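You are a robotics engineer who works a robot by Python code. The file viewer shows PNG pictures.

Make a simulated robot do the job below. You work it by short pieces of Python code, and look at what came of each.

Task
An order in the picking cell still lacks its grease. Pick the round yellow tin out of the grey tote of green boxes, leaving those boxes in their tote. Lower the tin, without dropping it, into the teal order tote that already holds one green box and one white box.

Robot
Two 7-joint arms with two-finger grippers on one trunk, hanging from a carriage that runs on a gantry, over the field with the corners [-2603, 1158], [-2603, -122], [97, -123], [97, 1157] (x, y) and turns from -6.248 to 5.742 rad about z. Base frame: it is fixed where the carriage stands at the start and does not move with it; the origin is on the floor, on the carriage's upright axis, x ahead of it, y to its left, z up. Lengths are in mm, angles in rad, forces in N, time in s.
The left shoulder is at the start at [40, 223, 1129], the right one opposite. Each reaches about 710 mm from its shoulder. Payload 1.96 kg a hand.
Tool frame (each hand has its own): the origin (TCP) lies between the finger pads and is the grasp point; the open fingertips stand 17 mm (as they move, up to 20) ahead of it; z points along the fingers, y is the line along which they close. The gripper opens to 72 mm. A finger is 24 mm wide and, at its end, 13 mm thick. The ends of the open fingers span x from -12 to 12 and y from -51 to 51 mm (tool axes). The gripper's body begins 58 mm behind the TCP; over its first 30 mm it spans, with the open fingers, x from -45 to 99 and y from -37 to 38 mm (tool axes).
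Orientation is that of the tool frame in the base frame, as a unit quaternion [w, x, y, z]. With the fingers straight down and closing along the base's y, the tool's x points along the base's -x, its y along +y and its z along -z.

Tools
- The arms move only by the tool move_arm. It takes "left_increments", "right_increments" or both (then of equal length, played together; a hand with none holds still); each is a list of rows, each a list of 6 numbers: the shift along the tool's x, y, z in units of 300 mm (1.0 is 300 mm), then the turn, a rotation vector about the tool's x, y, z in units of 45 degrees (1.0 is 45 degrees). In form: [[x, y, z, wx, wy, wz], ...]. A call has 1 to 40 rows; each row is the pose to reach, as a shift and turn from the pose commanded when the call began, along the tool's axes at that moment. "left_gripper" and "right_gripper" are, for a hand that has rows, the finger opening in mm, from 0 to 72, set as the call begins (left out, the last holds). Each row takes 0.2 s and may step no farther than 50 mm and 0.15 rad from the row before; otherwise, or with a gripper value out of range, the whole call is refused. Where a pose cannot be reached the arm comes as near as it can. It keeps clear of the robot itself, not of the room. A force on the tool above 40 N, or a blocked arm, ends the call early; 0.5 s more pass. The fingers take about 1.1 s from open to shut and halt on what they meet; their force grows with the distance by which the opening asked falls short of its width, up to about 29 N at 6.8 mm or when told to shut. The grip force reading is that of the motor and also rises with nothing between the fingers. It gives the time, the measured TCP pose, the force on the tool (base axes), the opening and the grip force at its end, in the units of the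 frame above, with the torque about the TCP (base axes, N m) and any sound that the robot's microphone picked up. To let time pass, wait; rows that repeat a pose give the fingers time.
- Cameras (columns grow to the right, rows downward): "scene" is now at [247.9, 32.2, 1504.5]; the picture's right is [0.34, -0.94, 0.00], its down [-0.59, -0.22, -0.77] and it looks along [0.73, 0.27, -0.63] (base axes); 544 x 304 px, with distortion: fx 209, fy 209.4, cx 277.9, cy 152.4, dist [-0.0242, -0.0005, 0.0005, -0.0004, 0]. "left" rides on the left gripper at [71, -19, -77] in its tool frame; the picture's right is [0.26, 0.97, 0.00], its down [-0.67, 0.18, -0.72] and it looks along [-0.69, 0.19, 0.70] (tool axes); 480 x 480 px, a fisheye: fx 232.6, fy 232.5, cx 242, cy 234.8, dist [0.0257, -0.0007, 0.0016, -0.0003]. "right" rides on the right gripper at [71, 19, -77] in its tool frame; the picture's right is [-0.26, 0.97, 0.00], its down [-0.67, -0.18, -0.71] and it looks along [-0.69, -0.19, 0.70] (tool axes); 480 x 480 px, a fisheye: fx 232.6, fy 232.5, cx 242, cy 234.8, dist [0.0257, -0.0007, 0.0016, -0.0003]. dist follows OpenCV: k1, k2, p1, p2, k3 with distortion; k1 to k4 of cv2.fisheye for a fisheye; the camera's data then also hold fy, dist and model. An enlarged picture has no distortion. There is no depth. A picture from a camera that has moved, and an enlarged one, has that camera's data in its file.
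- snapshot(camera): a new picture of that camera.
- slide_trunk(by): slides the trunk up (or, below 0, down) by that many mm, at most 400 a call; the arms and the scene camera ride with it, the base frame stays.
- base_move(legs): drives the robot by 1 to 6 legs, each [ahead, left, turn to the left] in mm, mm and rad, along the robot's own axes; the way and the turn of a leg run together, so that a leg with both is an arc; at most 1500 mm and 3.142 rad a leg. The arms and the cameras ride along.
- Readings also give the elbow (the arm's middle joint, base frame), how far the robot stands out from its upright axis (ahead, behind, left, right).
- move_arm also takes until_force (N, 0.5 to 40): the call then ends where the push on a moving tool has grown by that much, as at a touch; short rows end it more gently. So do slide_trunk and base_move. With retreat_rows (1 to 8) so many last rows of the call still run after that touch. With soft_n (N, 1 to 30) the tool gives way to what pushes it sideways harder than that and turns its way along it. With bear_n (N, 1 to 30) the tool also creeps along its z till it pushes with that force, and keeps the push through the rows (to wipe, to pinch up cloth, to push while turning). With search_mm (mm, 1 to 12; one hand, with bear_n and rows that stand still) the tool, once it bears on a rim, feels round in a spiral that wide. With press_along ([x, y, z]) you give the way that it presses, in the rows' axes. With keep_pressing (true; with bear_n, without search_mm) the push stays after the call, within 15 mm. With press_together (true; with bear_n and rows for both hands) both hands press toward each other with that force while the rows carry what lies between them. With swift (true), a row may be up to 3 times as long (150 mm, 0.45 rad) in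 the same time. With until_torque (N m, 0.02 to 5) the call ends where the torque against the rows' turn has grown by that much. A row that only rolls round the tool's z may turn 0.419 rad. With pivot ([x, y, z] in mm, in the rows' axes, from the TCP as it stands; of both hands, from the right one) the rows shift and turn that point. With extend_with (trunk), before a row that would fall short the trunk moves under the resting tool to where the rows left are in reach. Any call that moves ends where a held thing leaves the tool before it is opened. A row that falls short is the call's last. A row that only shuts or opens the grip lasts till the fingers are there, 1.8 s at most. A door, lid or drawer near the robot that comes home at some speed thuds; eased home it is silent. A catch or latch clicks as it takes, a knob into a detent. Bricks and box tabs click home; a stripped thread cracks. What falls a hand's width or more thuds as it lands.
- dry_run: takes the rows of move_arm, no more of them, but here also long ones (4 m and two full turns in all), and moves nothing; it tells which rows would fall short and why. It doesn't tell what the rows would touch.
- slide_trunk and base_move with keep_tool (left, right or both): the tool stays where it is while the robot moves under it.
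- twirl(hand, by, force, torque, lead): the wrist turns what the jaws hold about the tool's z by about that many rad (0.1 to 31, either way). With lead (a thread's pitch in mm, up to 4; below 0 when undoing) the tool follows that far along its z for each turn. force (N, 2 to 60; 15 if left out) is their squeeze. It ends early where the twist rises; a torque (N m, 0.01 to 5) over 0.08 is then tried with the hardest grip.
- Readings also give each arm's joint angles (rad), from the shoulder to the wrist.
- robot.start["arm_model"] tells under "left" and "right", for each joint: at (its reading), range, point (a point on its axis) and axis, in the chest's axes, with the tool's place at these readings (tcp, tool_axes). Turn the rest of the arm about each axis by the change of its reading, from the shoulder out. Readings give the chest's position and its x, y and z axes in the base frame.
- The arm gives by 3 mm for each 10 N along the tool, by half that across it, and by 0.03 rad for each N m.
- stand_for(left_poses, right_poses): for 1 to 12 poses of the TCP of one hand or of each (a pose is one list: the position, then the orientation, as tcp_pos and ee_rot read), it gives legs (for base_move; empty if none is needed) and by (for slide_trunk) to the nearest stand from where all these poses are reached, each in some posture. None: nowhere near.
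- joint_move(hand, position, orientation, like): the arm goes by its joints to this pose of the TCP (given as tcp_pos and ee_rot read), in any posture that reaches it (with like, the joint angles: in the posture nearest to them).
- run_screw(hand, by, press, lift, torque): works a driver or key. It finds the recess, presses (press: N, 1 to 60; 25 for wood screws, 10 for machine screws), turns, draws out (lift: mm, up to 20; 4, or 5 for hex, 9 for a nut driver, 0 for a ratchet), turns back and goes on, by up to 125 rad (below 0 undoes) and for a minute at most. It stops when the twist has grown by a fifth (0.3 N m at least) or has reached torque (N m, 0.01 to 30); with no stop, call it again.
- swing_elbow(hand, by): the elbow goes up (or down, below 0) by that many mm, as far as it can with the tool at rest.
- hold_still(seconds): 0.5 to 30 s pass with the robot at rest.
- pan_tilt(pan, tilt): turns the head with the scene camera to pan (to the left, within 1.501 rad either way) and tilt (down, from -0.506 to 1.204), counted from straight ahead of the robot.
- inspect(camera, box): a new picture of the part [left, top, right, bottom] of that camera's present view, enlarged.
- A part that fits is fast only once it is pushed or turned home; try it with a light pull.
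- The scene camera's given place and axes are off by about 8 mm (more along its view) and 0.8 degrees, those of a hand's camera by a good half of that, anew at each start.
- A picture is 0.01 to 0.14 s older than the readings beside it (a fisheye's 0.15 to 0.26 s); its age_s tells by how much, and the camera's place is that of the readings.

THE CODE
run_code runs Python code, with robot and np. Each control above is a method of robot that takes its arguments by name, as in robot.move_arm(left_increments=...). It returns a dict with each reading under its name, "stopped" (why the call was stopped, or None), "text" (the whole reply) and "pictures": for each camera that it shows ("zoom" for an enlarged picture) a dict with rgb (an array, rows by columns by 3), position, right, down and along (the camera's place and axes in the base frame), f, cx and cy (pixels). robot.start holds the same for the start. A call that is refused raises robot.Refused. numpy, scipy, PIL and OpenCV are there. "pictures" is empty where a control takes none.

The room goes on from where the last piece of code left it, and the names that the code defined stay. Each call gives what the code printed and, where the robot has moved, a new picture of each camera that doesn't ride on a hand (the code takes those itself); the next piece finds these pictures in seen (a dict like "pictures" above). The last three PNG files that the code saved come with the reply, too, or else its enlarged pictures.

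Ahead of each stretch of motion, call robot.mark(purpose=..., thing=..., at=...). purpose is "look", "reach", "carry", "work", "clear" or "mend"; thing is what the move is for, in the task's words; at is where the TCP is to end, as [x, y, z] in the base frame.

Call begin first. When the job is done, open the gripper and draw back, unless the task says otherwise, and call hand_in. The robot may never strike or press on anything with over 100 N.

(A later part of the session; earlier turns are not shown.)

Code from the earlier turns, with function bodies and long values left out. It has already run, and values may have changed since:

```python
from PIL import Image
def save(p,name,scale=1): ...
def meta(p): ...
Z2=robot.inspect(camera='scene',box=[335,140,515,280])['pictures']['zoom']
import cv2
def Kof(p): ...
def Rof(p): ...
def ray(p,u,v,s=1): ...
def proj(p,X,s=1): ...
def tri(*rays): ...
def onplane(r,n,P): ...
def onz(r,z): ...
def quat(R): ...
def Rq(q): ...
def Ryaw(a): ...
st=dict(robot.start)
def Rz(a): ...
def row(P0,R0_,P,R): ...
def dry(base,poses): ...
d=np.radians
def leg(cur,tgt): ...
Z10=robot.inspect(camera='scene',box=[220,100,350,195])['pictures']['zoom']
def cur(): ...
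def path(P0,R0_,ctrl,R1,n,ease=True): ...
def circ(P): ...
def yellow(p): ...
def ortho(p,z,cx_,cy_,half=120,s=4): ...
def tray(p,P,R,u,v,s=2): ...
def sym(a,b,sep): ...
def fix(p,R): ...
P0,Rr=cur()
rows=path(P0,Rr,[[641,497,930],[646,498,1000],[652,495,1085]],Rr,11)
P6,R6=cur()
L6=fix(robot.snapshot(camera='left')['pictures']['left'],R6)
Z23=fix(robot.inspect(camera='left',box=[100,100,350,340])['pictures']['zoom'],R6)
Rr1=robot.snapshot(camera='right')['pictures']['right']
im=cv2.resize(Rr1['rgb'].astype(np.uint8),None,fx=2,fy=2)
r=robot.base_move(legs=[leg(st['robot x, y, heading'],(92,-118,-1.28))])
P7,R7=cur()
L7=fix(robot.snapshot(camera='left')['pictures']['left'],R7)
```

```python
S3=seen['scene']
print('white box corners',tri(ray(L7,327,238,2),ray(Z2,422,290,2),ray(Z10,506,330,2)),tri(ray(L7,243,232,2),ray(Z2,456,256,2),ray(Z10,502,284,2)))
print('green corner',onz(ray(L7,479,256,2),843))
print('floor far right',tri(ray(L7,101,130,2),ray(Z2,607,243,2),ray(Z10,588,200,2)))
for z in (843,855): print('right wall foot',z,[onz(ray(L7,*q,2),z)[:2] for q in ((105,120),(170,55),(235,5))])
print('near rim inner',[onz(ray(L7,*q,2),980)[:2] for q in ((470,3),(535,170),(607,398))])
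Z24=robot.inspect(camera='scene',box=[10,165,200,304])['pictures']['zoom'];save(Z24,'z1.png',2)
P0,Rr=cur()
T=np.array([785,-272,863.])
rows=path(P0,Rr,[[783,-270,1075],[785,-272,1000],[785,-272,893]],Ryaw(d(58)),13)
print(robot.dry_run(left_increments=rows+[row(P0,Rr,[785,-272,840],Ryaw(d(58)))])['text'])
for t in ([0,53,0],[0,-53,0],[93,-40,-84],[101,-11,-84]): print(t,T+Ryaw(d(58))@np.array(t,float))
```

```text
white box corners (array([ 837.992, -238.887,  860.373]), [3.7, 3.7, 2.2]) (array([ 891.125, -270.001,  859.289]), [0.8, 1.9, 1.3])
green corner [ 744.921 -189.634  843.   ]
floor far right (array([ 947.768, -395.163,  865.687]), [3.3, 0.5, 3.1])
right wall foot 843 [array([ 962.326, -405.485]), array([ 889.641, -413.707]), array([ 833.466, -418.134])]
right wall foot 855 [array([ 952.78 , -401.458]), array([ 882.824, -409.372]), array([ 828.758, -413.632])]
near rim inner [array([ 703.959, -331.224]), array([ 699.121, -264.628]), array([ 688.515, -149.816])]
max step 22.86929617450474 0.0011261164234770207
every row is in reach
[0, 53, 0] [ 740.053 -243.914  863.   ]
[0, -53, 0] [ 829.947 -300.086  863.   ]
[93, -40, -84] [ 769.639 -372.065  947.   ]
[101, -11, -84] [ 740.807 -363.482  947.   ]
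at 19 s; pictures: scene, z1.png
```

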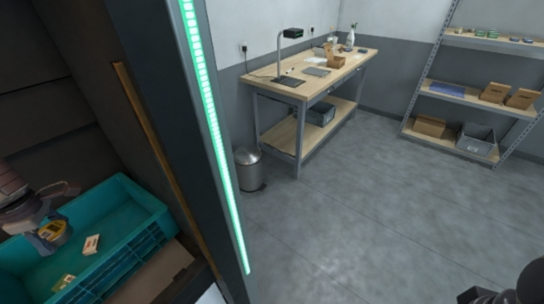

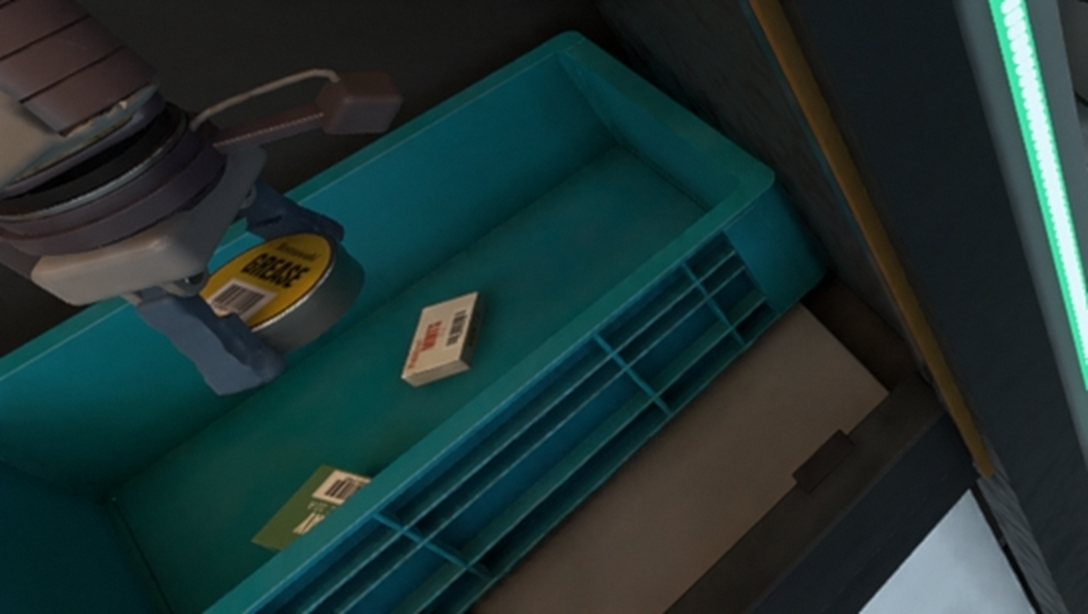

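```python
robot.mark(purpose='carry',thing='round yellow tin',at=[785,-272,863])
rows=path(P0,Rr,[[783,-270,1075],[785,-272,1000],[785,-272,888]],Ryaw(d(58)),13)
r=robot.move_arm(left_increments=rows); st.update(r); print(r['text'])
P8,R8=cur()
L8=fix(robot.snapshot(camera='left')['pictures']['left'],R8);save(L8,'l8.png',2)
```

```text
max step 23.624098728591772 0.0011261164234770207
time: 22.7
left_tcp_pos: [784.5, -274.0, 891.1]
left_ee_rot: [-0.001, -0.485, 0.875, -0.001]
left_contact_force: [0.5, 0.6, -0.3]
left_ft_torque: [0.0, 0.02, -0.03]
left_width: 65.9
left_finger_force: 28.0
left_joint angles: [2.066, 0.895, -0.152, 0.852, 0.431, -0.988, 1.042]
left_elbow: [559.8, -182.3, 1184.0]
right_tcp_pos: [50.2, -485.2, 1187.2]
right_ee_rot: [0.001, 0.597, 0.803, 0.0]
right_contact_force: [0.2, -0.2, -0.1]
right_ft_torque: [0.01, -0.04, 0.03]
right_width: 72.2
right_finger_force: 0.1
right_joint angles: [2.96, 0.145, 0.649, 1.658, 1.002, -1.304, -0.358]
right_elbow: [-111.3, -292.3, 1380.2]
left joints allow a turn about the tool's z of: [5.236, -2.443]
trunk travel left (down, up): [-452.0, 388.0]
robot x, y, heading: [96.6, -119.4, -1.278]
stands out: [436.0, 94.0, 663.0, 308.0]
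chest position: [91.5, -118.5, 1128.7]
chest axes: [[0.2876, -0.9578, -0.0001], [0.9578, 0.2876, 0.0], [0.0001, 0.0, 1.0]]
head pan, tilt: [0.351, 0.686]
at 23 s; pictures: scene, l8.png
```

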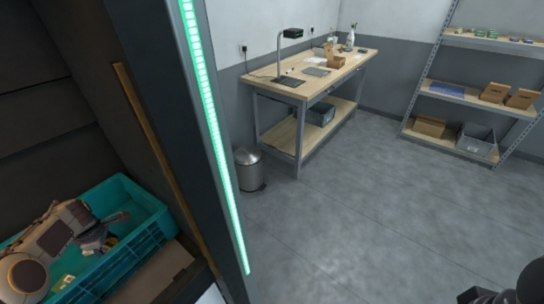

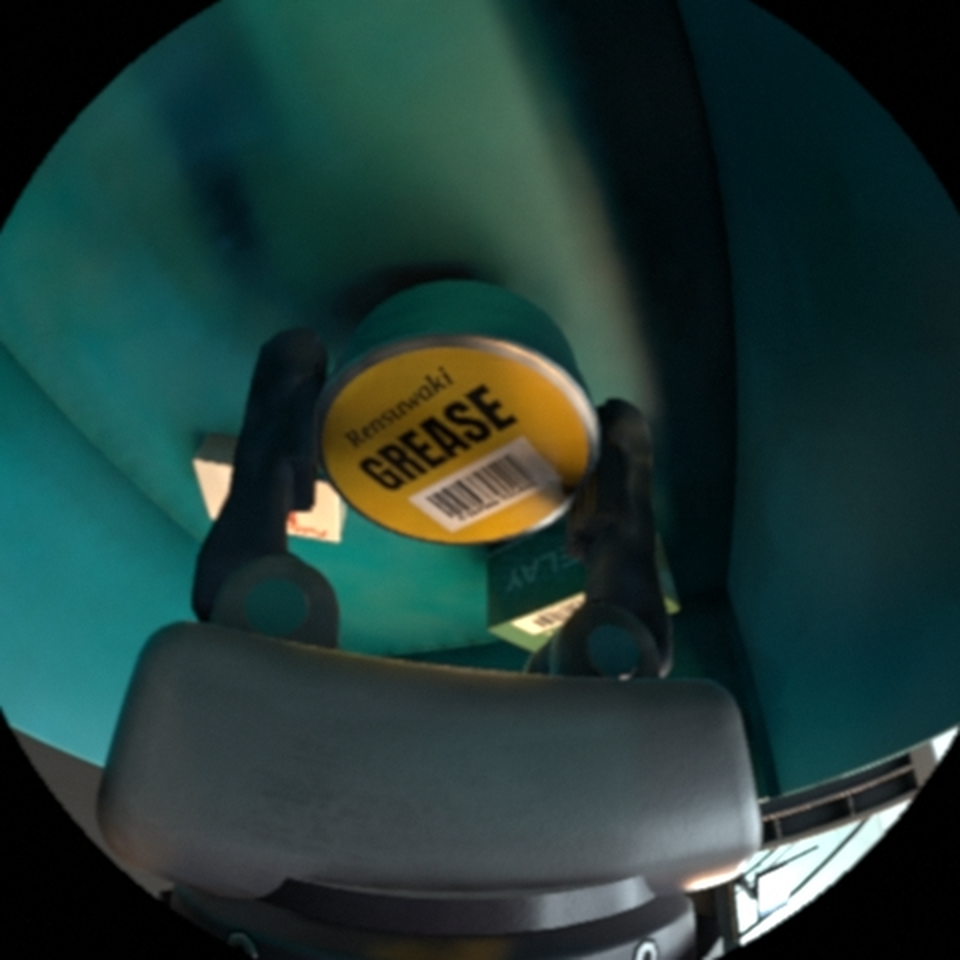

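```python
print('white top',tri(ray(L7,243,232,2),ray(L8,193,458,2)),tri(ray(L7,319,288,2),ray(L8,339,542,2)))
robot.mark(purpose='carry',thing='round yellow tin',at=[785,-273,863])
zs=[5,10,15,19,22]+list(range(24,46,2))
r=robot.move_arm(left_increments=[[0,0,z/300,0,0,0] for z in zs],until_force=3); st.update(r); print(r['text'])
P9,R9=cur()
L9=fix(robot.snapshot(camera='left')['pictures']['left'],R9);save(L9,'l9.png',2)
```

```text
white top (array([ 892.193, -270.309,  856.449]), [0.3, 0.3]) (array([ 859.449, -208.958,  856.892]), [0.3, 0.3])
time: 25.0
left_tcp_pos: [784.7, -273.2, 861.7]
left_ee_rot: [-0.001, -0.485, 0.875, -0.001]
left_contact_force: [0.1, -0.5, -0.8]
left_ft_torque: [0.02, -0.05, -0.01]
left_width: 65.9
left_finger_force: 27.8
left_joint angles: [1.944, 0.916, -0.082, 0.803, 0.375, -0.963, 1.077]
left_elbow: [561.4, -185.1, 1159.3]
right_tcp_pos: [49.8, -485.2, 1187.4]
right_ee_rot: [0.001, 0.597, 0.803, 0.0]
right_contact_force: [0.2, -0.3, -0.2]
right_ft_torque: [0.01, 0.01, -0.02]
right_width: 72.2
right_finger_force: 0.0
right_joint angles: [2.96, 0.145, 0.649, 1.656, 1.002, -1.304, -0.358]
right_elbow: [-111.3, -292.3, 1380.2]
left joints allow a turn about the tool's z of: [5.236, -2.443]
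trunk travel left (down, up): [-452.0, 388.0]
robot x, y, heading: [96.6, -119.4, -1.278]
stands out: [436.0, 94.0, 665.0, 308.0]
chest position: [91.7, -118.6, 1128.6]
chest axes: [[0.2875, -0.9578, 0.0001], [0.9578, 0.2875, 0.0001], [-0.0001, 0.0, 1.0]]
head pan, tilt: [0.351, 0.686]
stopped in row 9 (left hand): the force on the tool changed by as much as was asked; the commanded pose now lies on the row's line, as far along as the tool got
at 25 s; pictures: scene, l9.png
```

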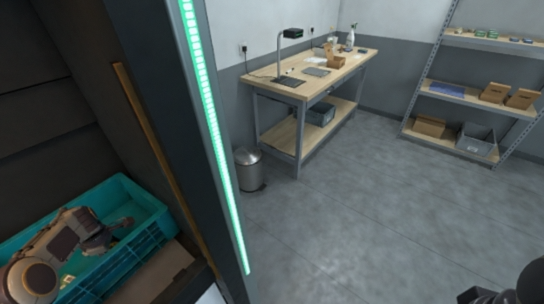

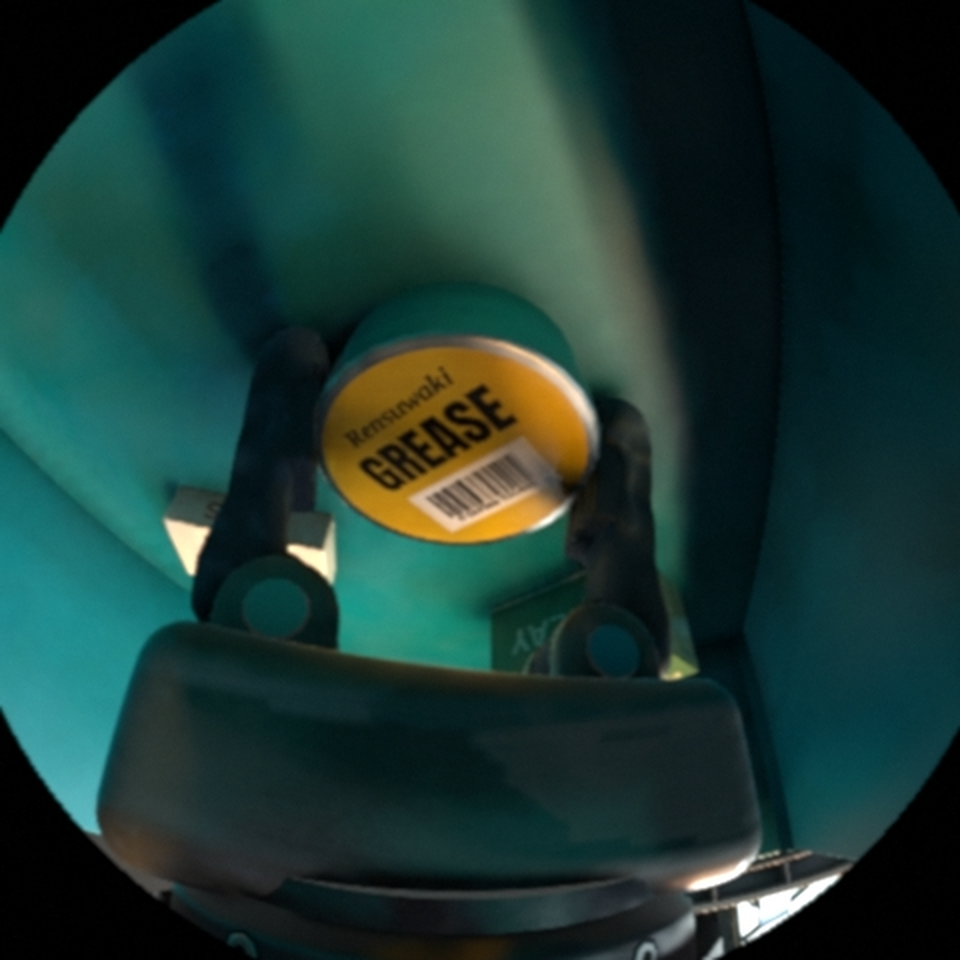

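```python
robot.mark(purpose='clear',thing='round yellow tin',at=[735,-245,1110])
r=robot.move_arm(left_increments=[[0,0,0,0,0,0]],left_gripper=72); st.update(r)
print(r['left_width'],r['left_finger_force'],r['left_contact_force'],r['stopped'],[l for l in r['text'].splitlines() if 'sound' in l or 'heard' in l])
if r['left_width']>70.5:
    P0,Rr=cur()
    rows=path(P0,Rr,[[P0[0],P0[1],895],[P0[0],P0[1],980],[P0[0],P0[1],1070],[735,-245,1110]],Rr,12)
    r=robot.move_arm(left_increments=rows); st.update(r); print(r['text'])
P10,R10=cur()
L10=fix(robot.snapshot(camera='left')['pictures']['left'],R10);save(L10,'l10.png',2)
Z25=robot.inspect(camera='scene',box=[10,165,200,304])['pictures']['zoom'];save(Z25,'z1.png',2)
Z26=fix(robot.inspect(camera='left',box=[100,20,290,210])['pictures']['zoom'],R10);save(Z26,'z0.png',2)
```

```text
71.7 0.0 [-1.1, 0.4, -0.4] None []
max step 31.208257636864648 0.0
time: 28.7
left_tcp_pos: [734.6, -246.1, 1110.0]
left_ee_rot: [0.0, -0.485, 0.875, -0.002]
left_contact_force: [-0.6, 0.1, 0.0]
left_ft_torque: [-0.01, 0.01, -0.01]
left_width: 71.7
left_finger_force: 0.1
left_joint angles: [2.723, 0.553, -0.574, 1.11, 0.744, -1.302, 0.808]
left_elbow: [491.0, -154.3, 1315.2]
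right_tcp_pos: [49.8, -485.1, 1187.5]
right_ee_rot: [0.001, 0.597, 0.803, 0.0]
right_contact_force: [0.6, -0.7, 0.3]
right_ft_torque: [-0.02, -0.01, 0.02]
right_width: 72.2
right_finger_force: 0.0
right_joint angles: [2.96, 0.145, 0.649, 1.656, 1.002, -1.304, -0.358]
right_elbow: [-111.3, -292.3, 1380.2]
left joints allow a turn about the tool's z of: [5.585, -2.793]
trunk travel left (down, up): [-452.0, 388.0]
robot x, y, heading: [96.6, -119.4, -1.278]
stands out: [394.0, 94.0, 624.0, 308.0]
chest position: [91.6, -118.5, 1128.7]
chest axes: [[0.2876, -0.9578, 0.0], [0.9578, 0.2876, 0.0], [0.0, 0.0, 1.0]]
head pan, tilt: [0.351, 0.686]
at 29 s; pictures: scene, l10.png, z1.png, z0.png
```

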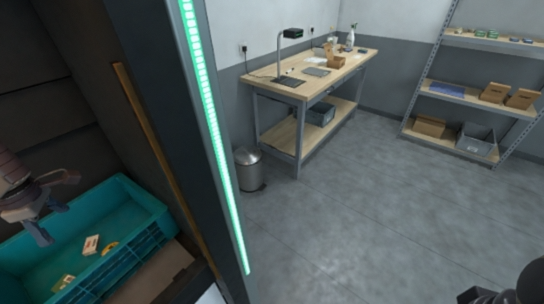

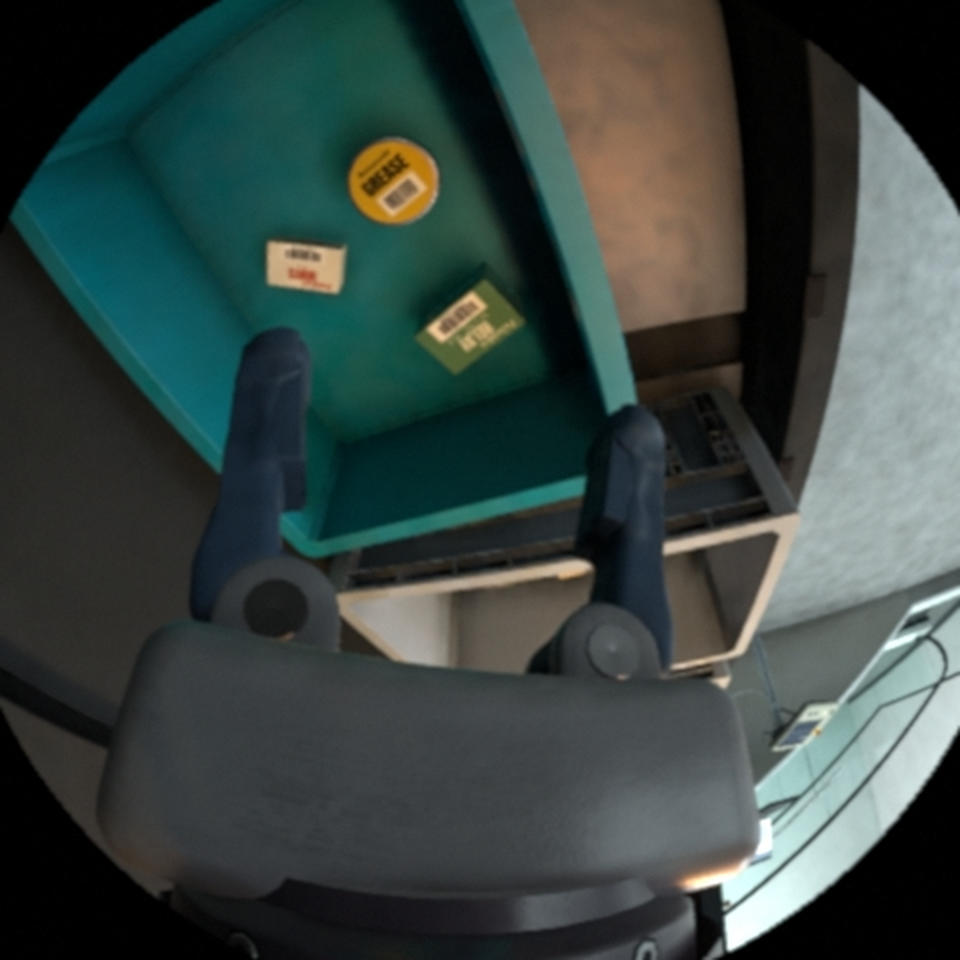

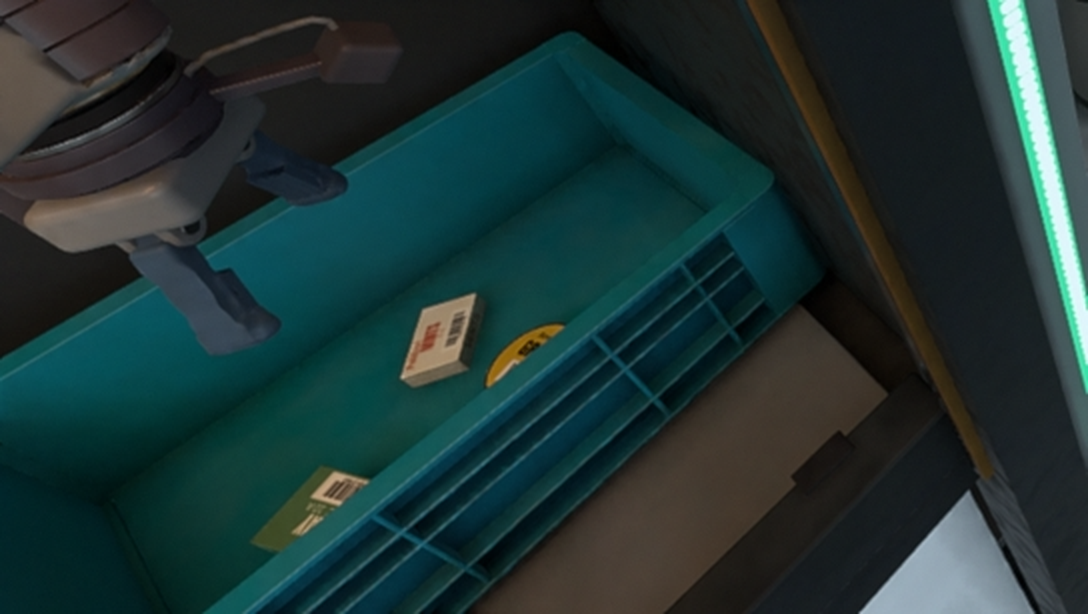

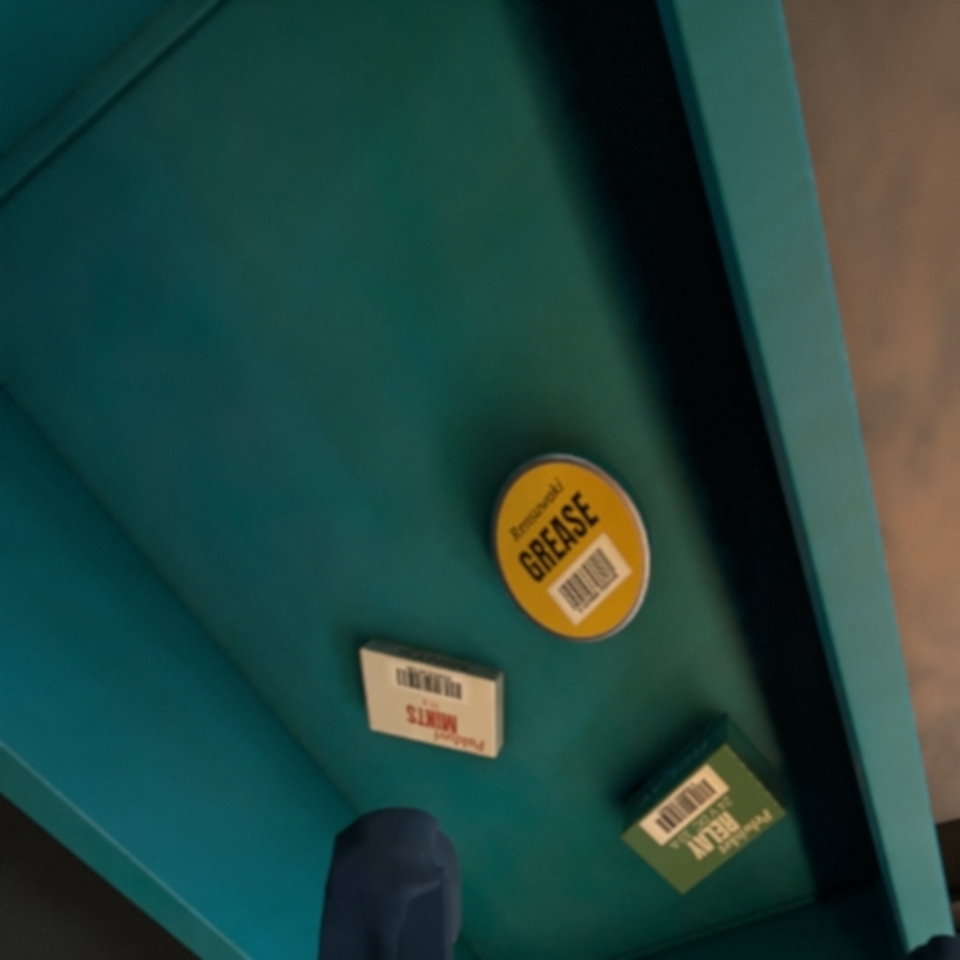

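Request:
hand_in()

```text
Handed in.
```

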